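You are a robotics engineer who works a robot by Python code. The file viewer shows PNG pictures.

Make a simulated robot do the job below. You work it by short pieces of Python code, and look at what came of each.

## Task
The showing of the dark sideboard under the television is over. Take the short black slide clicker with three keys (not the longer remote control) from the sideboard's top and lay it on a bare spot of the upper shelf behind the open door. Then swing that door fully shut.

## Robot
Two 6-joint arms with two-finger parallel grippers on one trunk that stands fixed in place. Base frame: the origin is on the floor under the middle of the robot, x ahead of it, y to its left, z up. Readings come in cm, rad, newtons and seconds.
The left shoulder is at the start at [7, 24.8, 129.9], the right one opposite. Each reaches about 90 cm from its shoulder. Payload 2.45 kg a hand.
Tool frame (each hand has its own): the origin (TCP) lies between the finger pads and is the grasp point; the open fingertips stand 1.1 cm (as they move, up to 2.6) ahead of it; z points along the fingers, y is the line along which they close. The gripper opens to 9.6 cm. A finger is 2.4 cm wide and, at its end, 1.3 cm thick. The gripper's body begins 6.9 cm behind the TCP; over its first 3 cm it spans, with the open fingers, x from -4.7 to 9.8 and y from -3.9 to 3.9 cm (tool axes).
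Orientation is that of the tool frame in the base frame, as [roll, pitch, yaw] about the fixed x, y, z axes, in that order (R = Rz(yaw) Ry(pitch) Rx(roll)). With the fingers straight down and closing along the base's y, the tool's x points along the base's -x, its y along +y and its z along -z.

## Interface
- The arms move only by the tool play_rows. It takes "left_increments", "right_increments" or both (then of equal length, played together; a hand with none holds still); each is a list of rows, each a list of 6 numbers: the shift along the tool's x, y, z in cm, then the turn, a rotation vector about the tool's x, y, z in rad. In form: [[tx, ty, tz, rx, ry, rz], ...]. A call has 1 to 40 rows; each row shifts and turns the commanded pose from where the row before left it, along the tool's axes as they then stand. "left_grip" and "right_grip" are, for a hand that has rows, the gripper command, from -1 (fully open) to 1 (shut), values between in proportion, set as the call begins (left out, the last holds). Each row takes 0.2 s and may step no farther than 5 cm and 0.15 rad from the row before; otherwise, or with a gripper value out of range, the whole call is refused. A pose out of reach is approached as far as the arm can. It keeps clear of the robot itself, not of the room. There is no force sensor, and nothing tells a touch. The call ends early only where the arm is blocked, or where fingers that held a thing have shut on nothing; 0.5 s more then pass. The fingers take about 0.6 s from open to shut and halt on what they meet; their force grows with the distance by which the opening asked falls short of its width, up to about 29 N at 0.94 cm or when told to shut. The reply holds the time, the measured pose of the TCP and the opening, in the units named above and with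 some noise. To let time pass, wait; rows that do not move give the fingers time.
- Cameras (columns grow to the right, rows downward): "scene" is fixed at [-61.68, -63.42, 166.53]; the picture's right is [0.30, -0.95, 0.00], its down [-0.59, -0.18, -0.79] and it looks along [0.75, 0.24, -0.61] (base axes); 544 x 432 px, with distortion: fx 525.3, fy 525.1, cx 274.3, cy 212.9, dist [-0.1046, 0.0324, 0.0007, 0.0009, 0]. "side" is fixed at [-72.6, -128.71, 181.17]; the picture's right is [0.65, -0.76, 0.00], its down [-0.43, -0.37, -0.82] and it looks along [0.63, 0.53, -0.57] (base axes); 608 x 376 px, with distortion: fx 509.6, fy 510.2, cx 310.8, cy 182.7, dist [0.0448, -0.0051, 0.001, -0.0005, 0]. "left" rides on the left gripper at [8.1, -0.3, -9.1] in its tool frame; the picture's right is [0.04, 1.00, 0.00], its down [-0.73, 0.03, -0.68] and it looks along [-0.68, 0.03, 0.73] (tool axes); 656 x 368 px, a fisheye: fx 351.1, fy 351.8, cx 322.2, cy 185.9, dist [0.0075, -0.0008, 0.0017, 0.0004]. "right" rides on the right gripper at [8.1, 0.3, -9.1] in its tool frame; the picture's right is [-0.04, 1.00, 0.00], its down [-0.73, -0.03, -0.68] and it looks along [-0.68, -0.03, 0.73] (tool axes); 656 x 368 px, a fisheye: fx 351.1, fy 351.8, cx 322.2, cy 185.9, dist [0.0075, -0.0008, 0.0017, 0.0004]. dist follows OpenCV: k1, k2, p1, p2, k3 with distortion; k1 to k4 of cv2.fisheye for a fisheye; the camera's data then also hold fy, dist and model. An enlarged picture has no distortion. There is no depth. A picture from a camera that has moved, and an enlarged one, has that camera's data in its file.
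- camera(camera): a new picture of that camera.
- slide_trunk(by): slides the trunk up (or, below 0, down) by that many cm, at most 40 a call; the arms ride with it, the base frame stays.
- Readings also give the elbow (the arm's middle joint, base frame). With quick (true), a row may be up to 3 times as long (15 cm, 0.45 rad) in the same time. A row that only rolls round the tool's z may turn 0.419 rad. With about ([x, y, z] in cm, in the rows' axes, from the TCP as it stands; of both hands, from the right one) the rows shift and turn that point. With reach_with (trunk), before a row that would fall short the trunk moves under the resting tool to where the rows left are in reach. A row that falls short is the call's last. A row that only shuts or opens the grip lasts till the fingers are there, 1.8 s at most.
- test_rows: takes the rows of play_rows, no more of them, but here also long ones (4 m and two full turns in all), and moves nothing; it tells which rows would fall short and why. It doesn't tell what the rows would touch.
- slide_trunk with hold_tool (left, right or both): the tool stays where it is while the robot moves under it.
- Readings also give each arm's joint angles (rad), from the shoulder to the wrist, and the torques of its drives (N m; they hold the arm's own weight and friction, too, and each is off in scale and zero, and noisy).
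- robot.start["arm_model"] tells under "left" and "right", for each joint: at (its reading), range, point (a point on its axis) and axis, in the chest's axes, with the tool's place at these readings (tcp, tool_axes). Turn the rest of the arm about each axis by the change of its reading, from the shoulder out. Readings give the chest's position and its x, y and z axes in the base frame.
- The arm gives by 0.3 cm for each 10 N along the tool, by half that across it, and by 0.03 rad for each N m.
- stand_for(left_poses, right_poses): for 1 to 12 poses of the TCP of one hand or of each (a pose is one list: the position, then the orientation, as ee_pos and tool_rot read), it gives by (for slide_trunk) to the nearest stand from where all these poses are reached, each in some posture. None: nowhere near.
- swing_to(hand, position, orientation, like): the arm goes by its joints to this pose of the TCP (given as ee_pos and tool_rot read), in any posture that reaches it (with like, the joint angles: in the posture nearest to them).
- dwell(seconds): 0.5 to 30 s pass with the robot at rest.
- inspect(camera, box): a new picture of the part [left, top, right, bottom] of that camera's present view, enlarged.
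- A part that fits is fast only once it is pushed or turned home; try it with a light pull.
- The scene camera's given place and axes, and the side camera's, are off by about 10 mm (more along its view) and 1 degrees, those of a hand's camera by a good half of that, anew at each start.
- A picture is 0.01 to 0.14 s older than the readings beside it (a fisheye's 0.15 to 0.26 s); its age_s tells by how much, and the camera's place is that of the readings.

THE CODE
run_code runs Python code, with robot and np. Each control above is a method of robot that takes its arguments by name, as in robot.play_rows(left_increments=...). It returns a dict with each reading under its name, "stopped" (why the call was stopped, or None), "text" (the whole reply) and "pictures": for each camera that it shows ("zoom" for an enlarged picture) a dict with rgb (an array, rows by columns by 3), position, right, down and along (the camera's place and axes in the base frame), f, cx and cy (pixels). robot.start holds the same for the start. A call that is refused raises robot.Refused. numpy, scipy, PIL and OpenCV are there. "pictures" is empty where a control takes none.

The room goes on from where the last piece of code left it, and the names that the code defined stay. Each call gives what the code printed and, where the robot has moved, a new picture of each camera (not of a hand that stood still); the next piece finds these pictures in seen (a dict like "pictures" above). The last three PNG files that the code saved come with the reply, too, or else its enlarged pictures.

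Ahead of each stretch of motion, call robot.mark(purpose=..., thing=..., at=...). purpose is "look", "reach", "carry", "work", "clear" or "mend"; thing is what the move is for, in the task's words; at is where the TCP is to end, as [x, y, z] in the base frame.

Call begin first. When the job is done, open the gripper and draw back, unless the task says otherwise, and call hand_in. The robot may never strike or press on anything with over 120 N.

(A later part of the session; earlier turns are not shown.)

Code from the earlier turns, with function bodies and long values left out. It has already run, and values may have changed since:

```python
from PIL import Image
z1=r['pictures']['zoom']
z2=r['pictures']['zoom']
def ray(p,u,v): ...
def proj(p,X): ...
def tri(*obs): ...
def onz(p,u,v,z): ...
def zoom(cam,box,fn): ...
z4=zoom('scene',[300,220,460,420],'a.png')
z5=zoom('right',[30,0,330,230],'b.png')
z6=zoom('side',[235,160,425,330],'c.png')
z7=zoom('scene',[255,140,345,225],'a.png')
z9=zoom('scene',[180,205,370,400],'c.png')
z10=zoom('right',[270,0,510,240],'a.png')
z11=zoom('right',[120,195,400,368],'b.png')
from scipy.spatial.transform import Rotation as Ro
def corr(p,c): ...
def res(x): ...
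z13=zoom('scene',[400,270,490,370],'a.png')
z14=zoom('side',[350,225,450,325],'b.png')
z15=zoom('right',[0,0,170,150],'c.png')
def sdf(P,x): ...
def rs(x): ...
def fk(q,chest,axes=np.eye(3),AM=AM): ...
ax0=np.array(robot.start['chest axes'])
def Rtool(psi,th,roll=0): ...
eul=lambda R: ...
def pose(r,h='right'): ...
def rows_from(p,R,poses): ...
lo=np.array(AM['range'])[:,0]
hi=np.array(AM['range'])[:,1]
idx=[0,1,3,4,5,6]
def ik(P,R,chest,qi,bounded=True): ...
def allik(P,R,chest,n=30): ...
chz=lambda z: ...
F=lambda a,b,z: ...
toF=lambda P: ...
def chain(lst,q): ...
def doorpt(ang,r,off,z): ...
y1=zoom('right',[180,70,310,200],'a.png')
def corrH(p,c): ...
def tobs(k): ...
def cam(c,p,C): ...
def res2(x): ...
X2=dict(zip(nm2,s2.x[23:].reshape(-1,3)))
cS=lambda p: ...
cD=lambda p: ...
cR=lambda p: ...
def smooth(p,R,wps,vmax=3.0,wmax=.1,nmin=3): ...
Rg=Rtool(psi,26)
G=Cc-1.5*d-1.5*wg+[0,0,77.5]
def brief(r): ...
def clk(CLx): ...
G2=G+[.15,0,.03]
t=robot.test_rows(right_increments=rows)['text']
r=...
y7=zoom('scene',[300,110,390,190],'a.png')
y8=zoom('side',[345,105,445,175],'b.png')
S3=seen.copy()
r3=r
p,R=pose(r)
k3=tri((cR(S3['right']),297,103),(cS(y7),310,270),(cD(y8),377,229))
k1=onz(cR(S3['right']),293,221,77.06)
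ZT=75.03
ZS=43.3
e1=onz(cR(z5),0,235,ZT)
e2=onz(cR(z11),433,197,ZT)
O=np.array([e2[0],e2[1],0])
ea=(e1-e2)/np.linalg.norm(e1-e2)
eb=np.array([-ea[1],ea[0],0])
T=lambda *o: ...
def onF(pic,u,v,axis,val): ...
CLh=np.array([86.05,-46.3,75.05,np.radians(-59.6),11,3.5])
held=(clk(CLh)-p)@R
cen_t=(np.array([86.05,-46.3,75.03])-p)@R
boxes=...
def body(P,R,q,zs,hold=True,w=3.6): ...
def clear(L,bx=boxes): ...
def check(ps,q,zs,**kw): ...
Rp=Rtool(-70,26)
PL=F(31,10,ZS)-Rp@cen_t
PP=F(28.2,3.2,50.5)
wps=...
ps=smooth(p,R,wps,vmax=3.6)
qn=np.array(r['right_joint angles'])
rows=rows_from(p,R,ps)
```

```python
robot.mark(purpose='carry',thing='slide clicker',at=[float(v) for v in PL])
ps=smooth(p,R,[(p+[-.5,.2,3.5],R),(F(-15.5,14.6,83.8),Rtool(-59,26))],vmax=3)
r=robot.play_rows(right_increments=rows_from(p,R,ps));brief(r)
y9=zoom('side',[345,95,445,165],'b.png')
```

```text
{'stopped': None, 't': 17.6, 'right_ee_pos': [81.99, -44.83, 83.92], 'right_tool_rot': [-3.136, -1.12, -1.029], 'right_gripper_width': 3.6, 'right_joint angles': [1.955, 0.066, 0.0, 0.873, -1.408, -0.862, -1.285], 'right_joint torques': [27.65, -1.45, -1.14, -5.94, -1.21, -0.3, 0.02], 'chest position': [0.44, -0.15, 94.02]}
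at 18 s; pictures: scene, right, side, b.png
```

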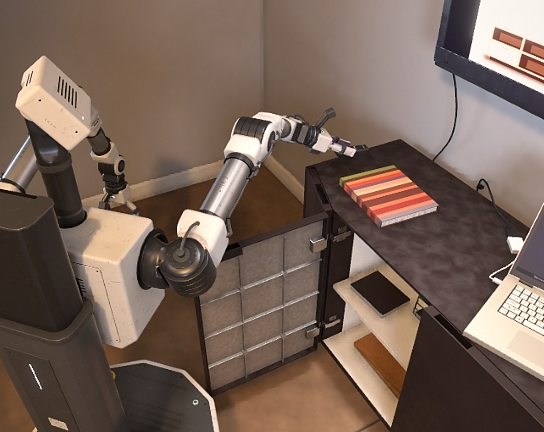

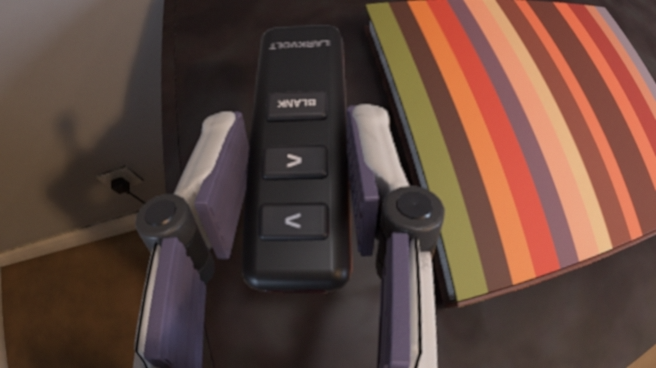

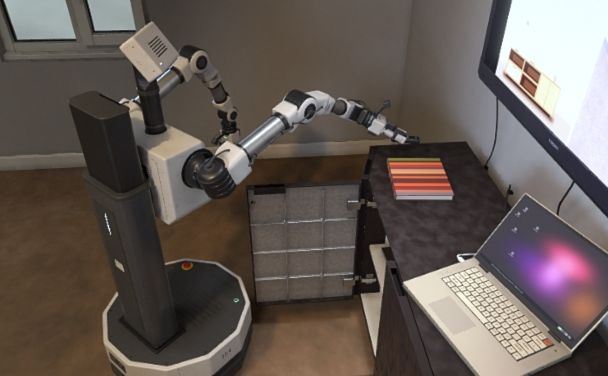

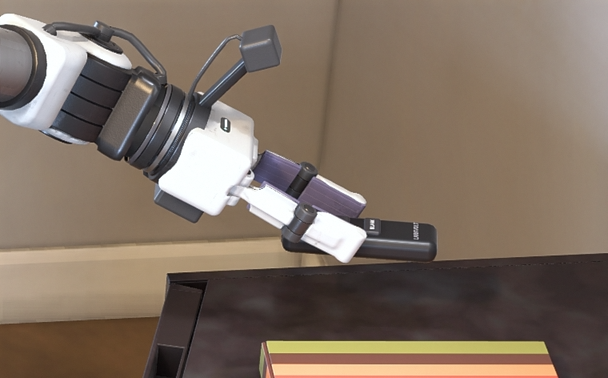

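```python
p,R=pose(r);qn=np.array(r['right_joint angles'])
PP=F(28.2,2.5,50.5)
wps=[(F(5,3.5,86),Rtool(-74,29)),(F(19,-5.5,84.6),Rtool(-93,32)),(F(26.5,-10.6,77),Rtool(-99,34)),(F(27.2,-9.5,66),Rtool(-91,32)),(F(27.5,-3.2,56),Rtool(-78,28)),(PP,Rp)]
ps=smooth(p,R,wps,vmax=3.4)
q=check(ps[9:19],qn+[.5,.3,0,1,-.3,-.3,.6],94)
rows=rows_from(p,R,ps)
t=robot.test_rows(right_increments=rows)['text'];print(t);assert 'every row' in t
r=robot.play_rows(right_increments=rows);brief(r);print(PP,eul(Rp))
```

```text
[10.5  0.1 85.8] [ 2.49  0.36  1.92 -1.73 -1.18 -0.66] e0.0 dq0.05 m0.47 [(5.7, 'book', 'clicker'), (7.8, 'top', 'clicker')]
[13.4 -1.8 85.5] [ 2.53  0.42  1.99 -1.73 -1.25 -0.61] e0.0 dq0.07 m0.43 [(6.4, 'book', 'clicker'), (7.4, 'top', 'clicker')]
[16.1 -3.6 85.1] [ 2.57  0.48  2.06 -1.73 -1.32 -0.57] e0.0 dq0.07 m0.40 [(7.0, 'top', 'clicker'), (8.4, 'book', 'clicker')]
[18.7 -5.3 84.7] [ 2.6   0.55  2.11 -1.73 -1.39 -0.53] e0.0 dq0.07 m0.36 [(6.4, 'top', 'clicker'), (11.1, 'book', 'clicker')]
[21.2 -7.  83.6] [ 2.63  0.65  2.18 -1.76 -1.47 -0.48] e0.0 dq0.09 m0.34 [(5.4, 'top', 'clicker'), (13.5, 'door', 'body')]
[23.9 -8.9 81.5] [ 2.64  0.77  2.25 -1.82 -1.56 -0.41] e0.0 dq0.12 m0.27 [(4.1, 'top', 'clicker'), (10.8, 'right', 'clicker')]
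[ 25.8 -10.3  78.9] [ 2.62  0.88  2.3  -1.9  -1.63 -0.36] e0.0 dq0.11 m0.22 [(3.9, 'top', 'clicker'), (9.0, 'right', 'clicker')]
[ 26.6 -10.6  76.2] [ 2.55  0.92  2.3  -1.97 -1.64 -0.31] e0.0 dq0.07 m0.21 [(4.0, 'top', 'clicker'), (8.2, 'catch', 'clicker')]
[ 26.9 -10.4  73. ] [ 2.43  0.91  2.29 -2.04 -1.59 -0.24] e0.0 dq0.11 m0.22 [(4.4, 'top', 'clicker'), (7.1, 'catch', 'clicker')]
[ 27.1 -10.   69.4] [ 2.29  0.89  2.26 -2.13 -1.54 -0.17] e0.0 dq0.14 m0.25 [(6.4, 'top', 'clicker'), (6.9, 'catch', 'clicker')]
every row is in reach
{'stopped': None, 't': 24.1, 'right_ee_pos': [42.19, -67.38, 50.6], 'right_tool_rot': [3.128, -1.116, -1.212], 'right_gripper_width': 3.6, 'right_joint angles': [1.581, 0.723, 0.0, 1.665, -2.653, -1.199, 0.035], 'right_joint torques': [16.95, -1.01, -1.2, -1.11, 0.28, -1.22, -0.07], 'chest position': [0.46, -0.16, 94.06]}
[ 42.45 -67.21  50.5 ] [np.float64(-3.1415926535897927), np.float64(-1.117010721276371), np.float64(-1.2217304763960306)]
at 24 s; pictures: scene, right, side
```

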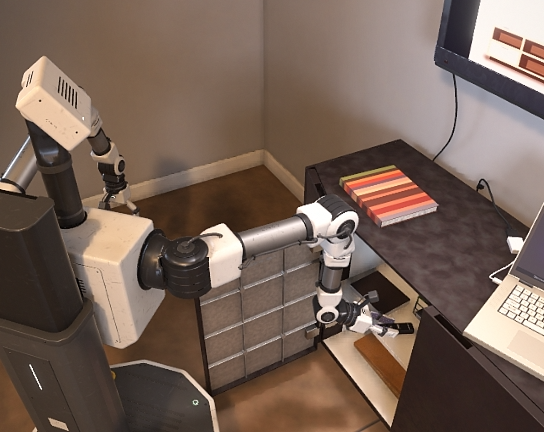

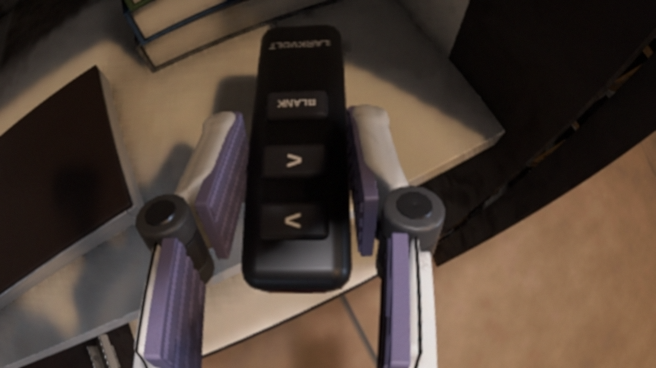

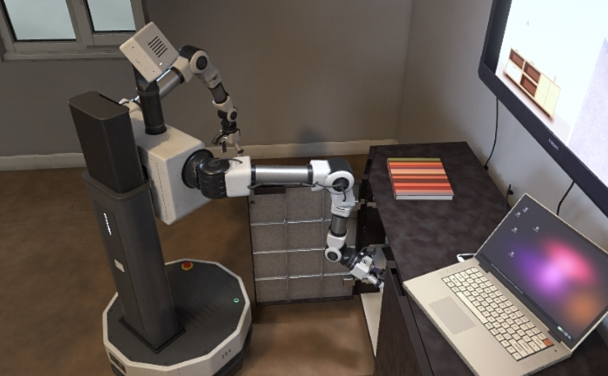

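```python
S4=seen.copy();r4=r
def zoomb(cam_,box,fn,g=.6):
    z=robot.inspect(camera=cam_,box=box)['pictures']['zoom'];Image.fromarray((255*(z['rgb']/255.)**g).astype('uint8')).save(fn);return z
w1=zoomb('right',[30,0,270,240],'a.png')
w2=zoomb('right',[380,20,600,240],'b.png')
w3=zoom('scene',[335,265,435,365],'c.png')
```

```text
at 24 s; pictures: a.png, b.png, c.png
```

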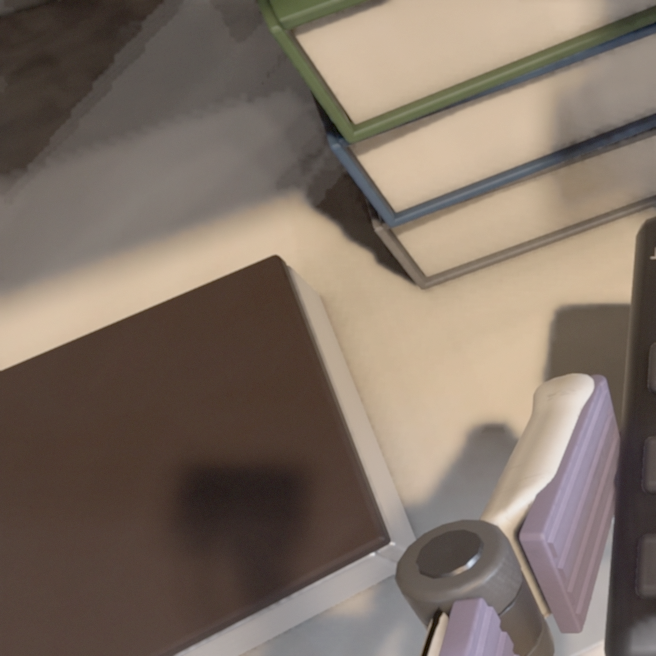

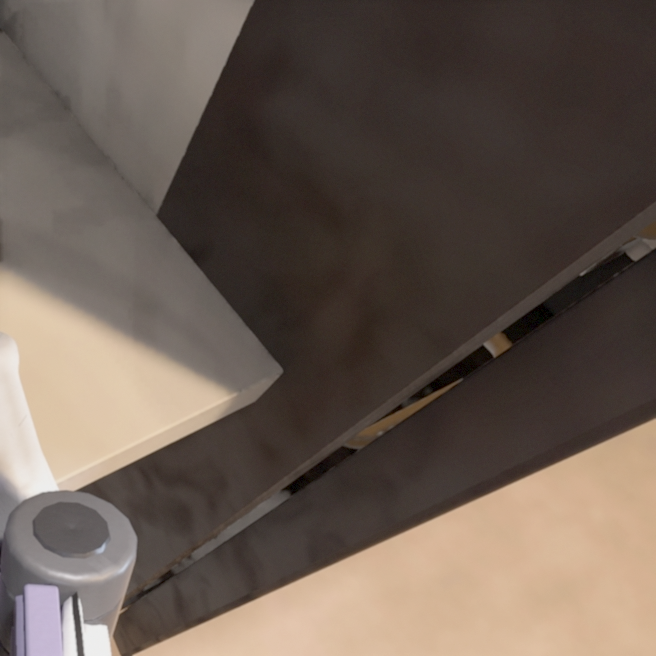

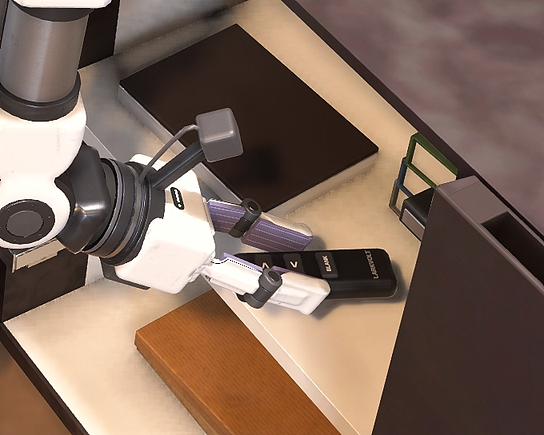

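```python
print('shelf R',T((cR(w2),283,370),(cR(z15),496,206)))
print('bb3',T((cR(w1),279,254),(cS(w3),379,150),(cR(z5),404,389)))
print('bb2',T((cR(w1),391,543),(cS(z4),274,204),(cR(z5),441,322)))
print('book corner',T((cR(w1),424,288),(cS(w3),388,207),(cR(z15),633,478)))
print('key3 now',T((cS(w3),327,264),(cR(S4['right']),297,103)))
p,R=pose(r);p3,R3=pose(r3);print(toF(p+R@R3.T@(k3[0]-p3)))
print(toF([onz(cR(w1),656,208,43.3),onz(cR(w1),424,288,43.3),onz(cR(w2),283,370,43.3),onz(cR(w2),60,484,43.3)]))
```

```text
shelf R (array([41.81,  2.66, 42.99]), [0.23, 0.23])
bb3 (array([19.97, 19.28, 45.03]), [0.15, 0.03, 0.14])
bb2 (array([20.65,  7.75, 44.47]), [0.05, 0.07, 0.02])
book corner (array([23.42, 17.93, 43.08]), [0.17, 0.31, 0.36])
key3 now (array([29.9 ,  5.21, 50.39]), [0.03, 0.03])
[29.9   5.21 50.27]
[[32.68 17.08 43.3 ]
 [23.65 17.6  43.3 ]
 [41.75  2.79 43.3 ]
 [34.52  2.69 43.3 ]]
at 24 s; pictures: none, as the robot has not moved
```

```python
ZS=43.15;Rp=Ro.from_euler('z',-11.5,degrees=True).as_matrix()@R3
PL=F(31,9.8,ZS)-Rp@cen_t;print(toF(PL))
robot.mark(purpose='carry',thing='slide clicker',at=[float(v) for v in PL])
ps=smooth(p,R,[(PL-.5*eb+[0,0,2],Rp),(PL+[0,0,.25],Rp)],vmax=1.6)+[(PL,Rp)]
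r=robot.play_rows(right_increments=rows_from(p,R,ps));brief(r);print(PL,eul(Rp))
w4=zoom('scene',[350,280,430,360],'c.png')
```

```text
[29.96  7.73 45.58]
{'stopped': None, 't': 26.1, 'right_ee_pos': [44.84, -71.97, 45.75], 'right_tool_rot': [-3.136, -1.116, -1.231], 'right_gripper_width': 3.6, 'right_joint angles': [1.384, 0.663, 0.0, 1.325, -2.595, -0.976, 0.059], 'right_joint torques': [17.06, 2.37, -1.56, -1.94, 0.14, -1.29, 0.01], 'chest position': [0.47, -0.17, 94.06]}
[ 44.91 -72.15  45.58] [np.float64(-3.1379999999999995), np.float64(-1.116), np.float64(-1.2207128639793479)]
at 26 s; pictures: scene, right, side, c.png
```

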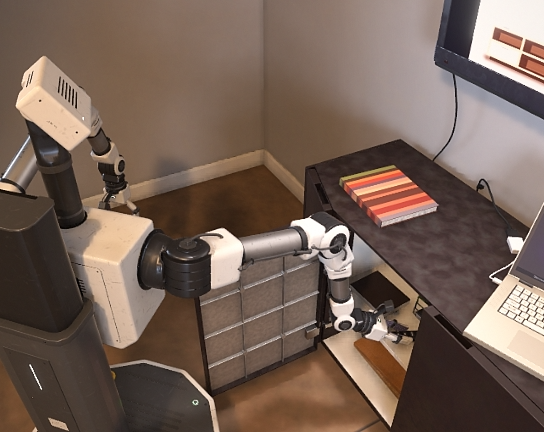

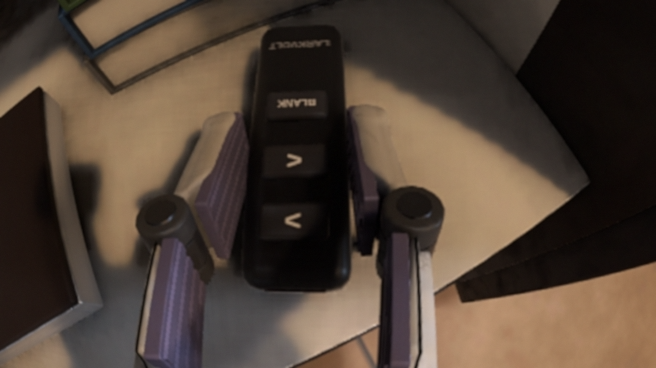

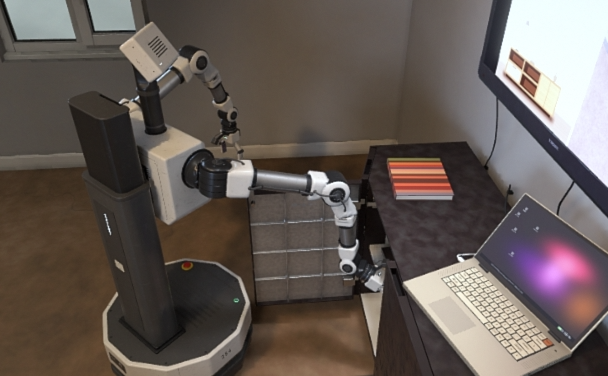

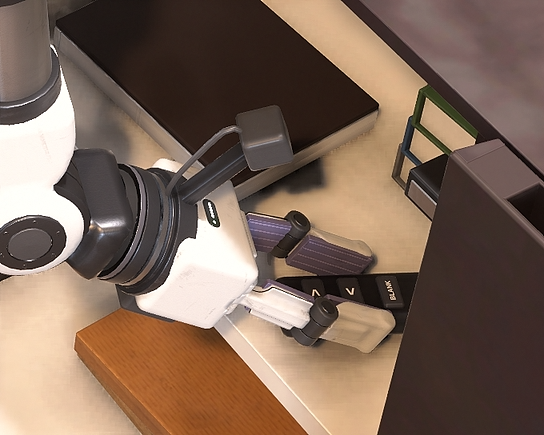

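```python
S5=seen.copy();r5=r
w5=zoomb('right',[0,40,200,240],'a.png');w6=zoomb('right',[440,50,640,250],'b.png')
print('shelf R',T((cR(w2),283,370),(cR(S5['right']),589,183)))
print('wall seam',T((cR(w2),157,215),(cR(S5['right']),516,75)))
print('book corner',T((cR(w1),424,288),(cR(S5['right']),112,94)),T((cR(S5['right']),112,94),(cS(w4),391,176)))
print('bb3',T((cR(w1),279,254),(cR(S5['right']),40,86)))
```

```text
shelf R (array([41.79,  2.77, 43.07]), [0.12, 0.12])
wall seam (array([41.73,  8.84, 43.32]), [0.06, 0.06])
book corner (array([23.48, 18.22, 42.6 ]), [0.11, 0.11]) (array([23.71, 17.33, 43.39]), [0.17, 0.17])
bb3 (array([19.71, 20.14, 44.4 ]), [0.12, 0.12])
at 26 s; pictures: a.png, b.png
```

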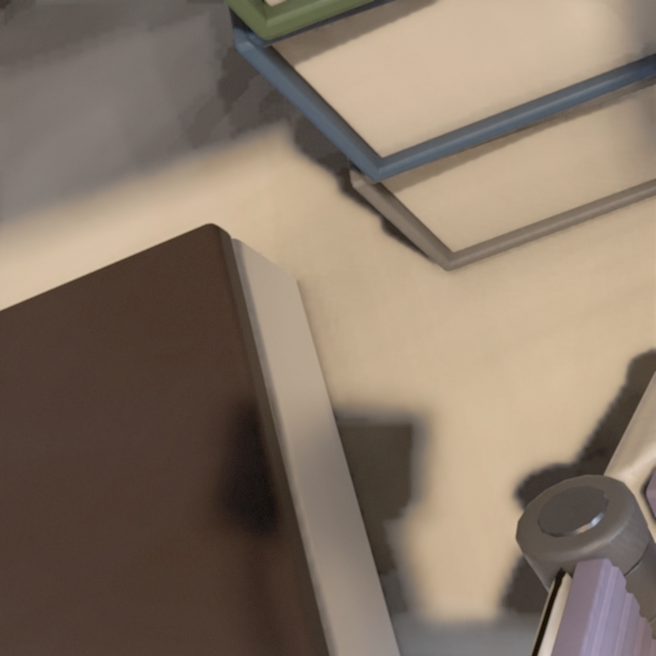

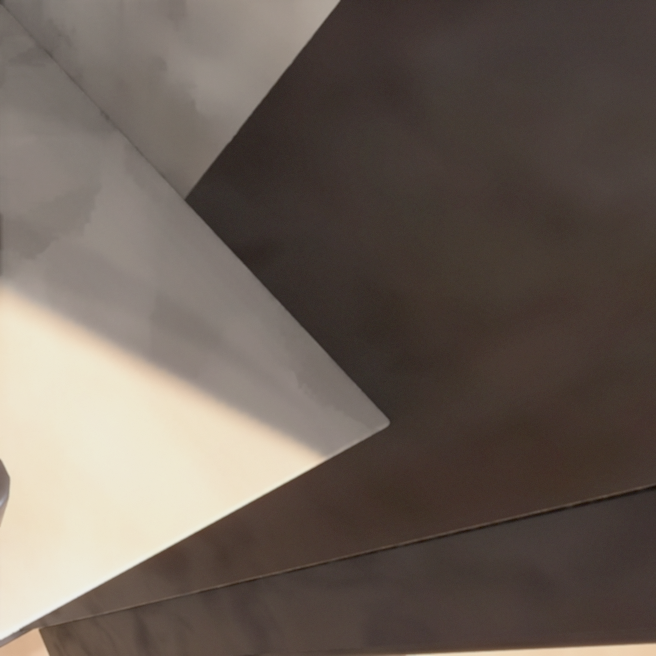

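```python
p,R=pose(r);qn=np.array(r['right_joint angles'])
OUT=F(23,-7.5,52);Ro_=Rtool(-72,34)
ps_out=smooth(p,R,[(p-4*R[:,2]+[0,0,1.3],R),(OUT,Ro_)],vmax=3)
q=check(ps_out,qn,94,hold=False,w=7)
for dz in(10,17,23,30): print(clear(body(OUT+[0,0,dz],Ro_,q,94+dz,hold=False,w=7)))
HG=F(.26,-2.06,0)
fpts=np.array([[x,y,z] for x in(-1.15,1.15) for y,z in[(-1.25,2.5),(1.25,2.5),(-2.3,-2.1),(2.3,-2.1)]])
def door_pose(op,Rr,rad=30,gap=0,z=72):
    a=np.radians(op);u=ea*np.cos(a)-eb*np.sin(a);n=-eb*np.cos(a)-ea*np.sin(a)
    W=fpts@Rr.T;i=(W@n).argmin();tip=Rr@[1.15,0,2.5]
    return HG+(rad-tip@u)*u+(.38+gap-W[i]@n)*n+[0,0,z],Rr
Rd=lambda op:Rtool(-58-14*op/90,50+6*op/90)
ZC=127
D0=door_pose(90,Rd(90),gap=2)
ps_d=smooth(OUT+[0,0,ZC-94],Ro_,[(F(8,-23,84.5),Rtool(-72,46)),(D0[0]+[0,0,8.5]+.8*ea,Rd(90)),D0],vmax=3.6)
q=check(ps_d,q,ZC,hold=False,w=0)
print()
for op in range(90,-1,-10):
    P,Rr=door_pose(op,Rd(op));q,e=ik(P,Rr,chz(ZC),q,False);pts=fk(q,chz(ZC),ax0)[2];print(op,P,q[idx],round(e,2),pts[3],pts[5])
```

```text
[29.6  7.  46.4] [ 1.4   0.66  1.35 -2.59 -0.99  0.05] e0.0 dq0.03 m0.27 [(0.9, 'shelf', 'finger'), (3.0, 'black', 'finger')]
[29.1  5.8 47.7] [ 1.46  0.67  1.44 -2.61 -1.04  0.05] e0.0 dq0.09 m0.25 [(2.2, 'shelf', 'finger'), (3.5, 'black', 'finger')]
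[28.2  4.  49. ] [ 1.51  0.68  1.55 -2.62 -1.11  0.05] e0.0 dq0.11 m0.25 [(3.5, 'shelf', 'finger'), (4.3, 'black', 'finger')]
[27.3  1.9 49.9] [ 1.56  0.68  1.64 -2.61 -1.16  0.06] e0.0 dq0.10 m0.25 [(4.3, 'black', 'finger'), (4.4, 'shelf', 'finger')]
[26.3 -0.2 50.7] [ 1.6   0.67  1.74 -2.6  -1.2   0.07] e0.0 dq0.09 m0.26 [(5.2, 'shelf', 'finger'), (5.3, 'black', 'finger')]
[25.2 -2.5 51.4] [ 1.64  0.65  1.82 -2.58 -1.23  0.08] e0.0 dq0.09 m0.28 [(5.9, 'shelf', 'finger'), (7.2, 'black', 'finger')]
[24.1 -4.9 51.8] [ 1.66  0.63  1.9  -2.56 -1.25  0.12] e0.0 dq0.08 m0.30 [(7.2, 'shelf', 'finger'), (8.2, 'door', 'wrist')]
[23.4 -6.6 52. ] [ 1.67  0.6   1.95 -2.54 -1.26  0.15] e0.0 dq0.05 m0.32 [(7.5, 'door', 'wrist'), (8.3, 'shelf', 'finger')]
[23.  -7.5 52. ] [ 1.67  0.58  1.97 -2.53 -1.27  0.17] e0.0 dq0.02 m0.34 [(7.1, 'door', 'wrist'), (8.9, 'shelf', 'finger')]
[(6.7, 'top', 'body'), (7.1, 'door', 'wrist')]
[(5.3, 'top', 'finger'), (8.3, 'door', 'wrist')]
[(2.9, 'top', 'finger'), (11.6, 'door', 'wrist')]
[(6.1, 'top', 'finger'), (13.2, 'book', 'finger')]
[22.2 -8.4 85. ] [ 1.67  0.55  1.99 -2.5  -1.26  0.19] e0.0 dq0.03 m0.36 [(10.0, 'top', 'finger'), (17.1, 'door', 'body')]
[ 20.5 -10.1  85. ] [ 1.67  0.47  2.03 -2.46 -1.25  0.24] e0.0 dq0.07 m0.40 [(11.2, 'top', 'finger'), (16.0, 'door', 'body')]
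[ 18.  -12.8  84.9] [ 1.67  0.36  2.07 -2.39 -1.22  0.32] e0.0 dq0.12 m0.44 [(13.3, 'top', 'finger'), (14.4, 'door', 'body')]
[ 15.5 -15.4  84.9] [ 1.67  0.24  2.1  -2.32 -1.16  0.39] e0.0 dq0.12 m0.41 [(13.0, 'door', 'body'), (15.4, 'top', 'finger')]
[ 13.  -17.9  84.8] [ 1.68  0.11  2.12 -2.25 -1.09  0.45] e0.0 dq0.13 m0.39 [(11.9, 'door', 'body'), (15.2, 'hinge', 'finger')]
[ 10.5 -20.5  84.6] [ 1.69 -0.02  2.13 -2.18 -1.01  0.51] e0.0 dq0.13 m0.38 [(10.1, 'door', 'finger'), (15.2, 'hinge', 'finger')]
[  8.  -23.   84.5] [ 1.7  -0.15  2.14 -2.12 -0.91  0.56] e0.0 dq0.13 m0.25 [(8.3, 'door', 'finger'), (16.1, 'hinge', 'finger')]
[  5.2 -25.8  84.2] [ 1.72 -0.29  2.12 -2.05 -0.78  0.59] e0.0 dq0.14 m0.11 [(6.8, 'door', 'finger'), (17.7, 'hinge', 'finger')]
[  2.1 -29.   83.5] [ 1.74 -0.44  2.09 -1.95 -0.65  0.61] e0.0 dq0.15 m-0.04 [(5.8, 'door', 'finger'), (19.6, 'hinge', 'finger')]
[ -0.8 -31.9  82.6] [ 1.75 -0.56  2.04 -1.83 -0.54  0.57] e0.0 dq0.12 m-0.16 [(4.9, 'door', 'finger'), (21.4, 'hinge', 'finger')]
[ -2.9 -33.8  81.4] [ 1.74 -0.62  1.98 -1.72 -0.49  0.51] e0.0 dq0.10 m-0.22 [(3.9, 'door', 'finger'), (22.6, 'hinge', 'finger')]
[ -3.7 -34.2  79.7] [ 1.69 -0.61  1.92 -1.7  -0.5   0.47] e0.0 dq0.06 m-0.20 [(3.0, 'door', 'finger'), (22.4, 'hinge', 'finger')]
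[ -4.1 -34.2  76.4] [ 1.59 -0.55  1.82 -1.69 -0.57  0.42] e0.0 dq0.10 m-0.15 [(1.7, 'door', 'finger'), (21.4, 'hinge', 'finger')]
[ -4.3 -34.2  73.5] [ 1.5  -0.51  1.73 -1.69 -0.62  0.38] e0.0 dq0.09 m-0.11 [(1.8, 'door', 'finger'), (21.0, 'hinge', 'finger')]
[ -4.3 -34.2  72. ] [ 1.46 -0.49  1.68 -1.69 -0.64  0.36] e0.0 dq0.05 m-0.08 [(1.9, 'door', 'finger'), (20.9, 'hinge', 'finger')]

90 [ 38.   -19.73  72.  ] [ 1.45 -0.47  1.73 -1.79 -0.66  0.46] 0.0 [ 39.93  -7.88 119.9 ] [34.43 -8.75 89.13]
80 [ 34.33 -23.66  72.  ] [ 1.41 -0.4   1.86 -2.03 -0.76  0.67] 0.0 [ 40.73 -10.31 118.42] [ 30.39 -12.6   89.  ]
70 [ 31.4  -28.19  72.  ] [ 1.36 -0.27  1.96 -2.23 -0.91  0.77] 0.0 [ 41.73 -14.68 116.39] [ 27.09 -17.05  88.86]
60 [ 29.31 -33.17  72.  ] [ 1.31 -0.1   2.02 -2.4  -1.05  0.78] 0.0 [ 42.33 -20.89 114.47] [ 24.62 -21.98  88.72]
50 [ 28.13 -38.46  72.  ] [ 1.28  0.09  2.03 -2.57 -1.16  0.72] 0.0 [ 42.   -28.25 113.45] [ 23.07 -27.21  88.58]
40 [ 27.92 -43.87  72.  ] [ 1.28  0.29  2.01 -2.72 -1.21  0.61] 0.0 [ 40.57 -35.65 113.75] [ 22.47 -32.59  88.43]
30 [ 28.68 -49.23  72.  ] [ 1.3   0.48  1.96 -2.85 -1.18  0.48] 0.0 [ 38.38 -41.96 115.12] [ 22.84 -37.93  88.28]
20 [ 30.38 -54.36  72.  ] [ 1.33  0.62  1.86 -2.95 -1.1   0.36] 0.0 [ 36.06 -46.53 116.84] [ 24.15 -43.06  88.13]
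10 [ 32.86 -58.93  72.  ] [ 1.36  0.71  1.75 -3.01 -0.98  0.28] 0.0 [ 34.34 -49.17 118.14] [ 26.23 -47.64  87.98]
0 [ 35.97 -62.88  72.  ] [ 1.38  0.75  1.61 -3.04 -0.85  0.23] 0.0 [ 33.47 -50.32 118.74] [ 28.94 -51.62  87.83]
at 26 s; pictures: none, as the robot has not moved
```

```python
OUT=F(23.5,-8,50.5);Ro_=Rtool(-71,36);ZC=130
ps_out=smooth(p,R,[(p-4*R[:,2]+[0,0,1.5],R),(OUT,Ro_)],vmax=3)
q=check(ps_out,qn,94,hold=False,w=7);qo=q.copy()
for dz in(10,17,23,30): print(clear(body(OUT+[0,0,dz],Ro_,q,94+dz,hold=False,w=7)))
Rd=lambda op:Rtool(-84+16*op/90,50+6*op/90)
RAD=24.5
D0=door_pose(90,Rd(90),rad=RAD,gap=1.5)
ps_d=smooth(OUT+[0,0,ZC-94],Ro_,[(F(8,-20,84),Rtool(-66,47)),(D0[0]+[0,0,7.5]+.3*ea,Rtool(-61,55)),D0],vmax=3.6)
q=check(ps_d,q,ZC,hold=False,w=0)
print()
for op in range(90,-1,-10):
    P,Rr=door_pose(op,Rd(op),rad=RAD);q,e=ik(P,Rr,chz(ZC),q,False);pts=fk(q,chz(ZC),ax0)[2]
    a=np.radians(op);n=-eb*np.cos(a)-ea*np.sin(a)
    B=np.array([l[1] for l in body(P,Rr,q,ZC,False,0) if l[0]=='body'])
    print(op,P,q[idx],round(e,2),'body gap',np.hypot(np.maximum((B-HG)@n-.38,0),np.maximum(B[:,2]-75,0)).min().round(1))
```

```text
[29.6  7.  46.5] [ 1.41  0.66  1.35 -2.59 -0.99  0.05] e0.0 dq0.03 m0.27 [(1.0, 'shelf', 'finger'), (3.0, 'black', 'finger')]
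[29.1  5.9 47.9] [ 1.46  0.68  1.44 -2.61 -1.05  0.04] e0.0 dq0.09 m0.25 [(2.4, 'shelf', 'finger'), (3.7, 'black', 'finger')]
[28.2  4.  49.1] [ 1.52  0.68  1.55 -2.62 -1.11  0.05] e0.0 dq0.10 m0.24 [(3.6, 'shelf', 'finger'), (4.4, 'black', 'finger')]
[27.3  2.  49.6] [ 1.55  0.68  1.63 -2.62 -1.16  0.06] e0.0 dq0.09 m0.25 [(4.1, 'black', 'finger'), (4.1, 'shelf', 'finger')]
[26.4 -0.2 50. ] [ 1.58  0.67  1.72 -2.61 -1.19  0.08] e0.0 dq0.09 m0.25 [(4.4, 'shelf', 'finger'), (4.9, 'black', 'finger')]
[25.5 -2.6 50.3] [ 1.61  0.65  1.81 -2.6  -1.21  0.1 ] e0.0 dq0.08 m0.26 [(4.8, 'shelf', 'finger'), (6.7, 'black', 'finger')]
[24.5 -5.2 50.4] [ 1.63  0.63  1.89 -2.59 -1.22  0.13] e0.0 dq0.08 m0.27 [(6.2, 'shelf', 'finger'), (8.9, 'door', 'wrist')]
[23.8 -7.1 50.5] [ 1.64  0.61  1.94 -2.58 -1.23  0.16] e0.0 dq0.05 m0.28 [(7.6, 'shelf', 'finger'), (8.3, 'door', 'wrist')]
[23.5 -8.  50.5] [ 1.64  0.59  1.96 -2.57 -1.24  0.18] e0.0 dq0.02 m0.29 [(8.0, 'door', 'wrist'), (8.4, 'shelf', 'finger')]
[(6.9, 'top', 'body'), (8.0, 'door', 'wrist')]
[(6.9, 'top', 'finger'), (8.8, 'door', 'wrist')]
[(3.4, 'top', 'finger'), (11.7, 'door', 'wrist')]
[(5.6, 'top', 'finger'), (13.4, 'book', 'finger')]
[22.6 -8.7 86.5] [ 1.64  0.56  1.98 -2.55 -1.24  0.2 ] e0.0 dq0.03 m0.31 [(11.4, 'top', 'finger'), (18.2, 'book', 'finger')]
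[ 20.7 -10.2  86.3] [ 1.64  0.49  2.   -2.52 -1.22  0.24] e0.0 dq0.07 m0.35 [(12.2, 'top', 'finger'), (17.4, 'door', 'body')]
[ 17.9 -12.4  86. ] [ 1.63  0.38  2.03 -2.46 -1.18  0.3 ] e0.0 dq0.11 m0.41 [(13.7, 'top', 'finger'), (15.5, 'door', 'body')]
[ 15.1 -14.5  85.5] [ 1.63  0.26  2.04 -2.4  -1.13  0.36] e0.0 dq0.11 m0.47 [(13.7, 'door', 'body'), (15.1, 'top', 'finger')]
[ 12.4 -16.6  85. ] [ 1.62  0.15  2.05 -2.34 -1.07  0.41] e0.0 dq0.11 m0.47 [(11.6, 'door', 'finger'), (14.6, 'hinge', 'finger')]
[  9.6 -18.7  84.4] [ 1.62  0.04  2.04 -2.3  -1.01  0.45] e0.0 dq0.11 m0.44 [(9.2, 'door', 'finger'), (13.9, 'hinge', 'finger')]
[  6.9 -20.9  83.7] [ 1.62 -0.07  2.03 -2.26 -0.94  0.48] e0.0 dq0.11 m0.34 [(6.9, 'door', 'finger'), (14.1, 'hinge', 'finger')]
[  3.5 -23.5  83. ] [ 1.62 -0.19  2.01 -2.21 -0.86  0.5 ] e0.0 dq0.13 m0.21 [(5.3, 'door', 'finger'), (15.3, 'hinge', 'finger')]
[  0.2 -26.1  82.1] [ 1.62 -0.31  1.96 -2.14 -0.78  0.49] e0.0 dq0.12 m0.09 [(4.4, 'door', 'finger'), (16.4, 'hinge', 'finger')]
[ -2.4 -28.1  80.8] [ 1.61 -0.38  1.9  -2.08 -0.71  0.46] e0.0 dq0.07 m0.02 [(3.2, 'door', 'finger'), (17.5, 'hinge', 'finger')]
[ -3.4 -28.7  79.3] [ 1.57 -0.39  1.84 -2.02 -0.68  0.43] e0.0 dq0.06 m0.01 [(2.4, 'door', 'finger'), (17.4, 'hinge', 'finger')]
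[ -3.6 -28.7  76.2] [ 1.49 -0.36  1.73 -1.95 -0.68  0.36] e0.0 dq0.11 m0.04 [(1.4, 'door', 'finger'), (16.3, 'hinge', 'finger')]
[ -3.7 -28.7  73.4] [ 1.42 -0.34  1.62 -1.89 -0.68  0.31] e0.0 dq0.10 m0.07 [(1.4, 'door', 'finger'), (15.7, 'hinge', 'finger')]
[ -3.7 -28.7  72. ] [ 1.38 -0.32  1.57 -1.86 -0.68  0.28] e0.0 dq0.06 m0.08 [(1.4, 'door', 'finger'), (15.5, 'hinge', 'finger')]

90 [ 41.77 -23.65  72.  ] [ 1.38 -0.3   1.61 -1.92 -0.7   0.34] 0.0 body gap 1.4
80 [ 38.82 -26.81  72.  ] [ 1.36 -0.25  1.69 -2.05 -0.75  0.48] 0.0 body gap 3.0
70 [ 36.47 -30.5   72.  ] [ 1.34 -0.16  1.76 -2.17 -0.81  0.57] 0.0 body gap 4.5
60 [ 34.83 -34.61  72.  ] [ 1.32 -0.05  1.79 -2.27 -0.86  0.61] 0.0 body gap 4.8
50 [ 33.97 -38.98  72.  ] [ 1.32  0.07  1.8  -2.35 -0.89  0.61] 0.0 body gap 5.3
40 [ 33.93 -43.46  72.  ] [ 1.32  0.19  1.77 -2.41 -0.89  0.57] 0.0 body gap 5.8
30 [ 34.68 -47.74  72.  ] [ 1.32  0.3   1.72 -2.44 -0.85  0.5 ] 0.0 body gap 6.0
20 [ 36.04 -51.52  72.  ] [ 1.33  0.37  1.64 -2.42 -0.79  0.41] 0.0 body gap 5.5
10 [ 38.01 -55.06  72.  ] [ 1.34  0.43  1.53 -2.36 -0.72  0.3 ] 0.0 body gap 5.1
0 [ 40.56 -58.26  72.  ] [ 1.33  0.46  1.39 -2.24 -0.64  0.16] 0.0 body gap 4.6
at 26 s; pictures: none, as the robot has not moved
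```

```python
rows=rows_from(p,R,ps_out)
t=robot.test_rows(right_increments=rows)['text'];print(t);assert 'every row' in t
robot.mark(purpose='clear',thing='slide clicker',at=[float(v) for v in OUT])
r=robot.play_rows(right_increments=[[0]*6],right_grip=-0.35);brief(r)
assert r['right_gripper_width']>5.5
r=robot.play_rows(right_increments=rows);brief(r)
w7=zoomb('right',[150,0,450,220],'a.png')
```

```text
every row is in reach
{'stopped': None, 't': 26.8, 'right_ee_pos': [44.86, -72.0, 45.74], 'right_tool_rot': [-3.134, -1.115, -1.219], 'right_gripper_width': 6.49, 'right_joint angles': [1.384, 0.665, 0.0, 1.326, -2.609, -0.976, 0.063], 'right_joint torques': [16.96, 2.84, -1.57, -1.53, 0.18, -1.15, 0.04], 'chest position': [0.47, -0.16, 94.06]}
{'stopped': None, 't': 29.0, 'right_ee_pos': [38.06, -56.53, 50.5], 'right_tool_rot': [-3.137, -0.946, -1.237], 'right_gripper_width': 6.51, 'right_joint angles': [1.637, 0.6, 0.0, 1.979, -2.59, -1.264, 0.194], 'right_joint torques': [16.68, -0.98, -1.66, 0.65, 0.36, -0.97, -0.09], 'chest position': [0.46, -0.12, 94.06]}
at 29 s; pictures: scene, right, side, a.png
```

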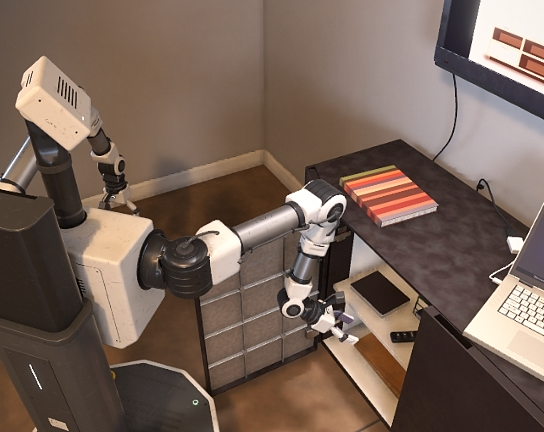

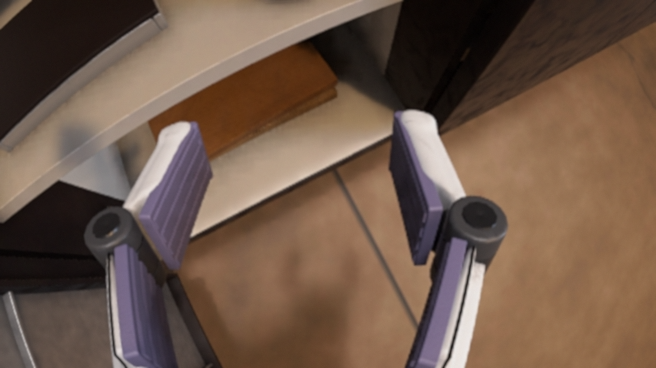

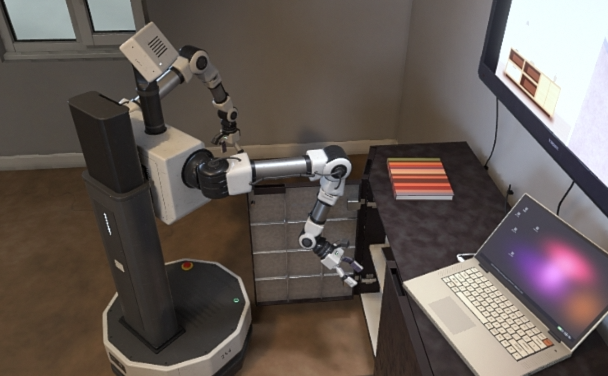

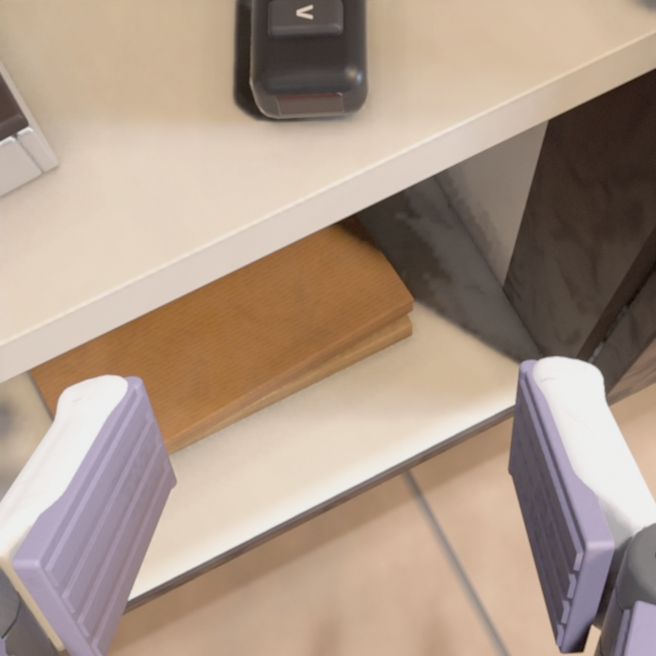

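```python
w8=zoom('scene',[345,265,435,360],'a.png')
Rd=lambda op:Rtool(-76+9*op/90,50+7*op/90)
rad=lambda op:26-2.5*op/90
D0=door_pose(90,Rd(90),rad=rad(90),gap=1.5)
robot.mark(purpose='reach',thing='open door',at=[float(v) for v in D0[0]])
r=robot.slide_trunk(by=36);brief(r)
p,R=pose(r);qn=np.array(r['right_joint angles'])
ps_d=smooth(p,R,[(F(8,-19.5,84),Rtool(-64,48)),(D0[0]+[0,0,7.3]+.2*ea,Rtool(-58,57)),D0],vmax=3.6)
q=check(ps_d,qn,ZC,hold=False,w=0)
print(robot.test_rows(right_increments=rows_from(p,R,ps_d+[door_pose(op,Rd(op),rad=rad(op)) for op in range(90,-1,-10)]))['text'])
```

```text
{'stopped': None, 't': 34.2, 'right_ee_pos': [38.13, -56.65, 86.39], 'right_tool_rot': [-3.139, -0.946, -1.237], 'right_gripper_width': 6.5, 'right_joint angles': [1.642, 0.606, 0.0, 1.986, -2.594, -1.267, 0.188], 'right_joint torques': [16.89, -0.88, -1.3, 1.23, 0.38, -1.07, -0.01], 'chest position': [0.51, -0.17, 129.73]}
[22.8 -8.7 86.4] [ 1.63  0.57  1.98 -2.57 -1.24  0.2 ] e0.0 dq0.04 m0.29 [(11.3, 'top', 'finger'), (18.3, 'book', 'finger')]
[ 20.9 -10.1  86.3] [ 1.63  0.5   2.   -2.53 -1.23  0.24] e0.0 dq0.07 m0.33 [(12.1, 'top', 'finger'), (17.6, 'door', 'body')]
[ 18.1 -12.2  86. ] [ 1.63  0.39  2.03 -2.48 -1.19  0.29] e0.0 dq0.11 m0.38 [(13.5, 'top', 'finger'), (15.7, 'door', 'body')]
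[ 15.3 -14.2  85.5] [ 1.63  0.28  2.04 -2.43 -1.14  0.35] e0.0 dq0.11 m0.44 [(13.9, 'door', 'body'), (14.9, 'top', 'finger')]
[ 12.5 -16.2  85. ] [ 1.63  0.17  2.05 -2.38 -1.08  0.4 ] e0.0 dq0.11 m0.46 [(11.7, 'door', 'finger'), (14.6, 'hinge', 'finger')]
[  9.7 -18.2  84.4] [ 1.63  0.07  2.05 -2.35 -1.02  0.43] e0.0 dq0.10 m0.47 [(9.2, 'door', 'finger'), (13.7, 'hinge', 'finger')]
[  6.9 -20.3  83.8] [ 1.63 -0.03  2.04 -2.32 -0.95  0.46] e0.0 dq0.10 m0.37 [(6.9, 'door', 'finger'), (13.8, 'hinge', 'finger')]
[  3.6 -22.7  83. ] [ 1.63 -0.15  2.02 -2.29 -0.87  0.48] e0.0 dq0.12 m0.25 [(5.3, 'door', 'finger'), (14.8, 'hinge', 'finger')]
[  0.1 -25.2  82. ] [ 1.63 -0.26  1.97 -2.25 -0.78  0.48] e0.0 dq0.11 m0.14 [(4.3, 'door', 'finger'), (15.7, 'hinge', 'finger')]
[ -2.5 -27.1  80.7] [ 1.62 -0.33  1.91 -2.19 -0.71  0.46] e0.0 dq0.07 m0.07 [(3.1, 'door', 'finger'), (16.7, 'hinge', 'finger')]
[ -3.5 -27.7  79.1] [ 1.58 -0.35  1.85 -2.13 -0.67  0.43] e0.0 dq0.07 m0.06 [(2.4, 'door', 'finger'), (16.6, 'hinge', 'finger')]
[ -3.6 -27.7  76.1] [ 1.5  -0.32  1.73 -2.03 -0.66  0.36] e0.0 dq0.11 m0.08 [(1.5, 'door', 'finger'), (15.4, 'hinge', 'finger')]
[ -3.7 -27.7  73.4] [ 1.43 -0.3   1.63 -1.94 -0.66  0.3 ] e0.0 dq0.11 m0.10 [(1.4, 'door', 'finger'), (14.8, 'hinge', 'finger')]
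[ -3.7 -27.7  72. ] [ 1.39 -0.29  1.57 -1.9  -0.67  0.27] e0.0 dq0.06 m0.11 [(1.4, 'door', 'finger'), (14.6, 'hinge', 'finger')]
every row is in reach
at 34 s; pictures: scene, right, left, side, a.png
```

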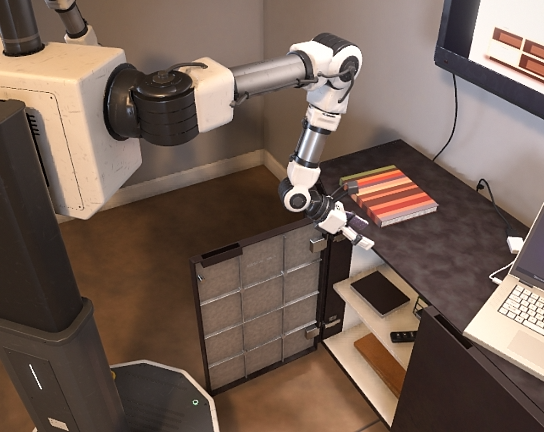

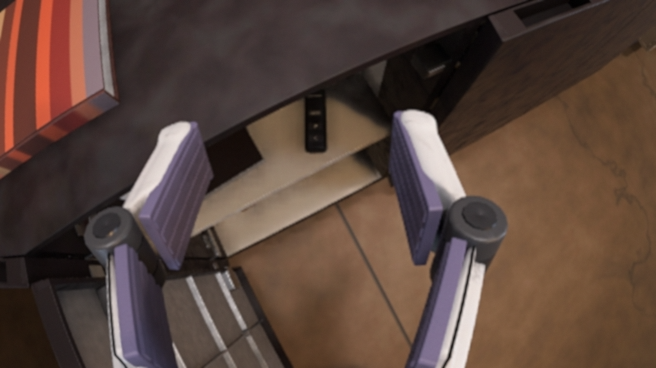

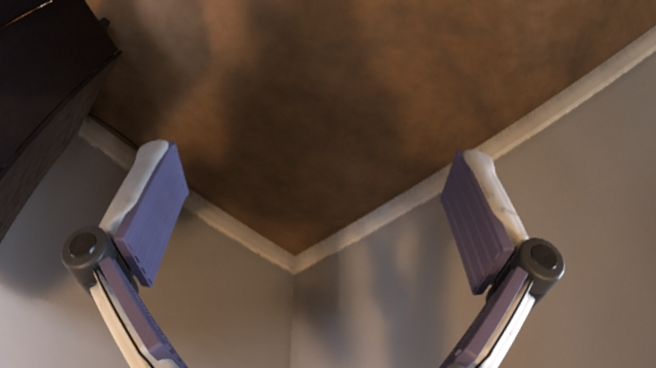

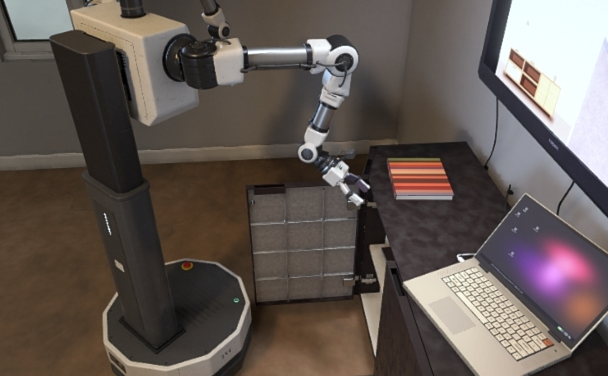

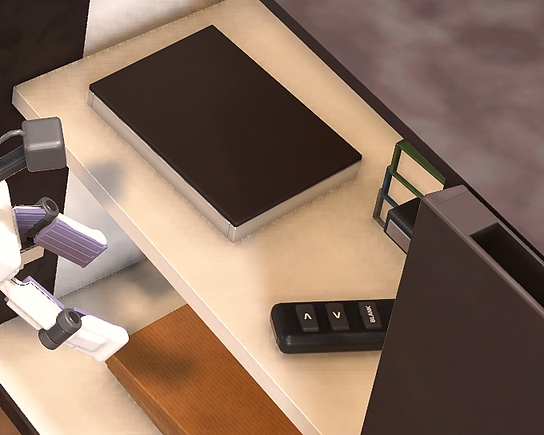

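```python
r=robot.play_rows(right_increments=rows_from(p,R,ps_d),right_grip=1);brief(r);print(D0[0],eul(D0[1]))
v1=zoom('side',[240,130,400,250],'a.png')
```

```text
{'stopped': None, 't': 38.2, 'right_ee_pos': [43.45, -23.13, 72.1], 'right_tool_rot': [-3.136, -0.574, -1.169], 'right_gripper_width': 0.0, 'right_joint angles': [1.405, -0.305, 0.0, 1.604, -1.927, -0.668, 0.314], 'right_joint torques': [18.73, -0.88, -1.36, 0.57, 0.19, -0.7, -0.05], 'chest position': [0.51, -0.02, 129.73]}
[ 43.54 -23.3   72.  ] [np.float64(3.141592653589793), np.float64(-0.5759586531581289), np.float64(-1.1693705988362009)]
at 38 s; pictures: scene, right, side, a.png
```

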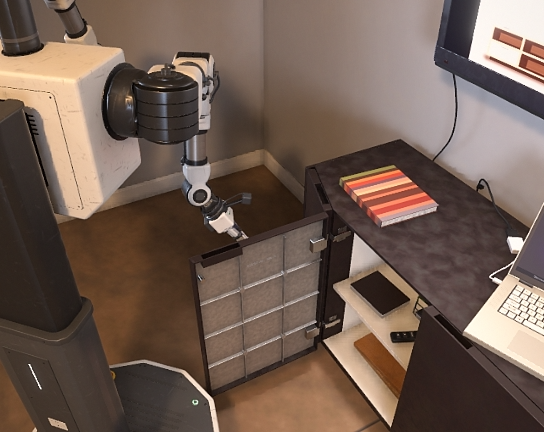

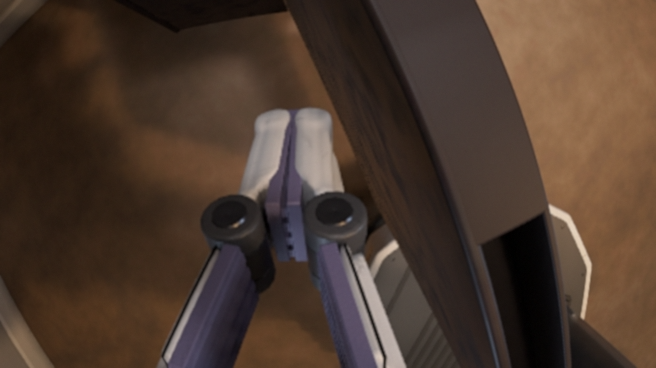

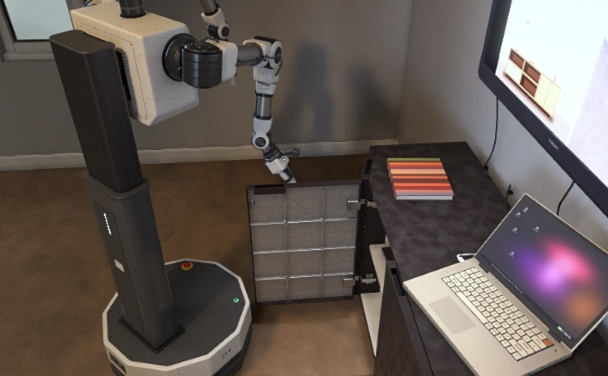

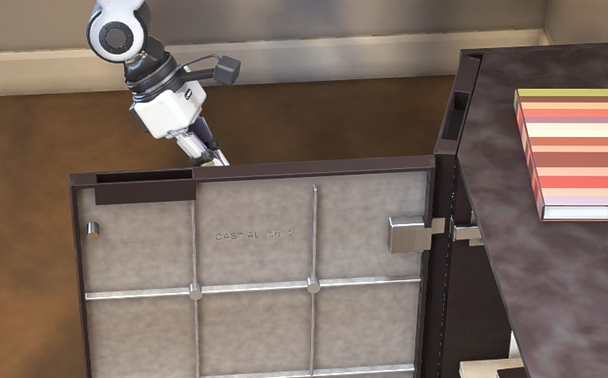

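```python
p,R=pose(r);tq0=np.array(r['right_joint torques'])
END=door_pose(0,Rd(0),rad=rad(0))
robot.mark(purpose='work',thing='open door',at=[float(v) for v in END[0]])
dp=lambda op,gap=0:door_pose(op,Rd(op),rad=rad(op),gap=gap)
ops=[90,88.7,87,85,82.5,80,77,74,71,68,65,62,59,56.5,54.3,52.5,51,50]
ps=[dp(90,1.0),dp(90,.5)]+[dp(o) for o in ops]
r=robot.play_rows(right_increments=rows_from(p,R,ps));brief(r);cmd=ps[-1];print(cmd[0],eul(cmd[1]))
v2=zoom('scene',[190,170,370,340],'a.png')
```

```text
{'stopped': None, 't': 43.2, 'right_ee_pos': [33.73, -38.82, 71.91], 'right_tool_rot': [-3.141, -0.629, -1.236], 'right_gripper_width': 0.0, 'right_joint angles': [1.314, 0.079, 0.0, 1.847, -2.442, -0.948, 0.625], 'right_joint torques': [17.64, -0.53, -1.7, 2.27, 0.7, -0.56, -0.07], 'chest position': [0.61, -0.11, 129.8]}
[ 33.7  -38.95  72.  ] [np.float64(3.141592653589793), np.float64(-0.6302577854423966), np.float64(-1.239183768915974)]
at 43 s; pictures: scene, right, side, a.png
```

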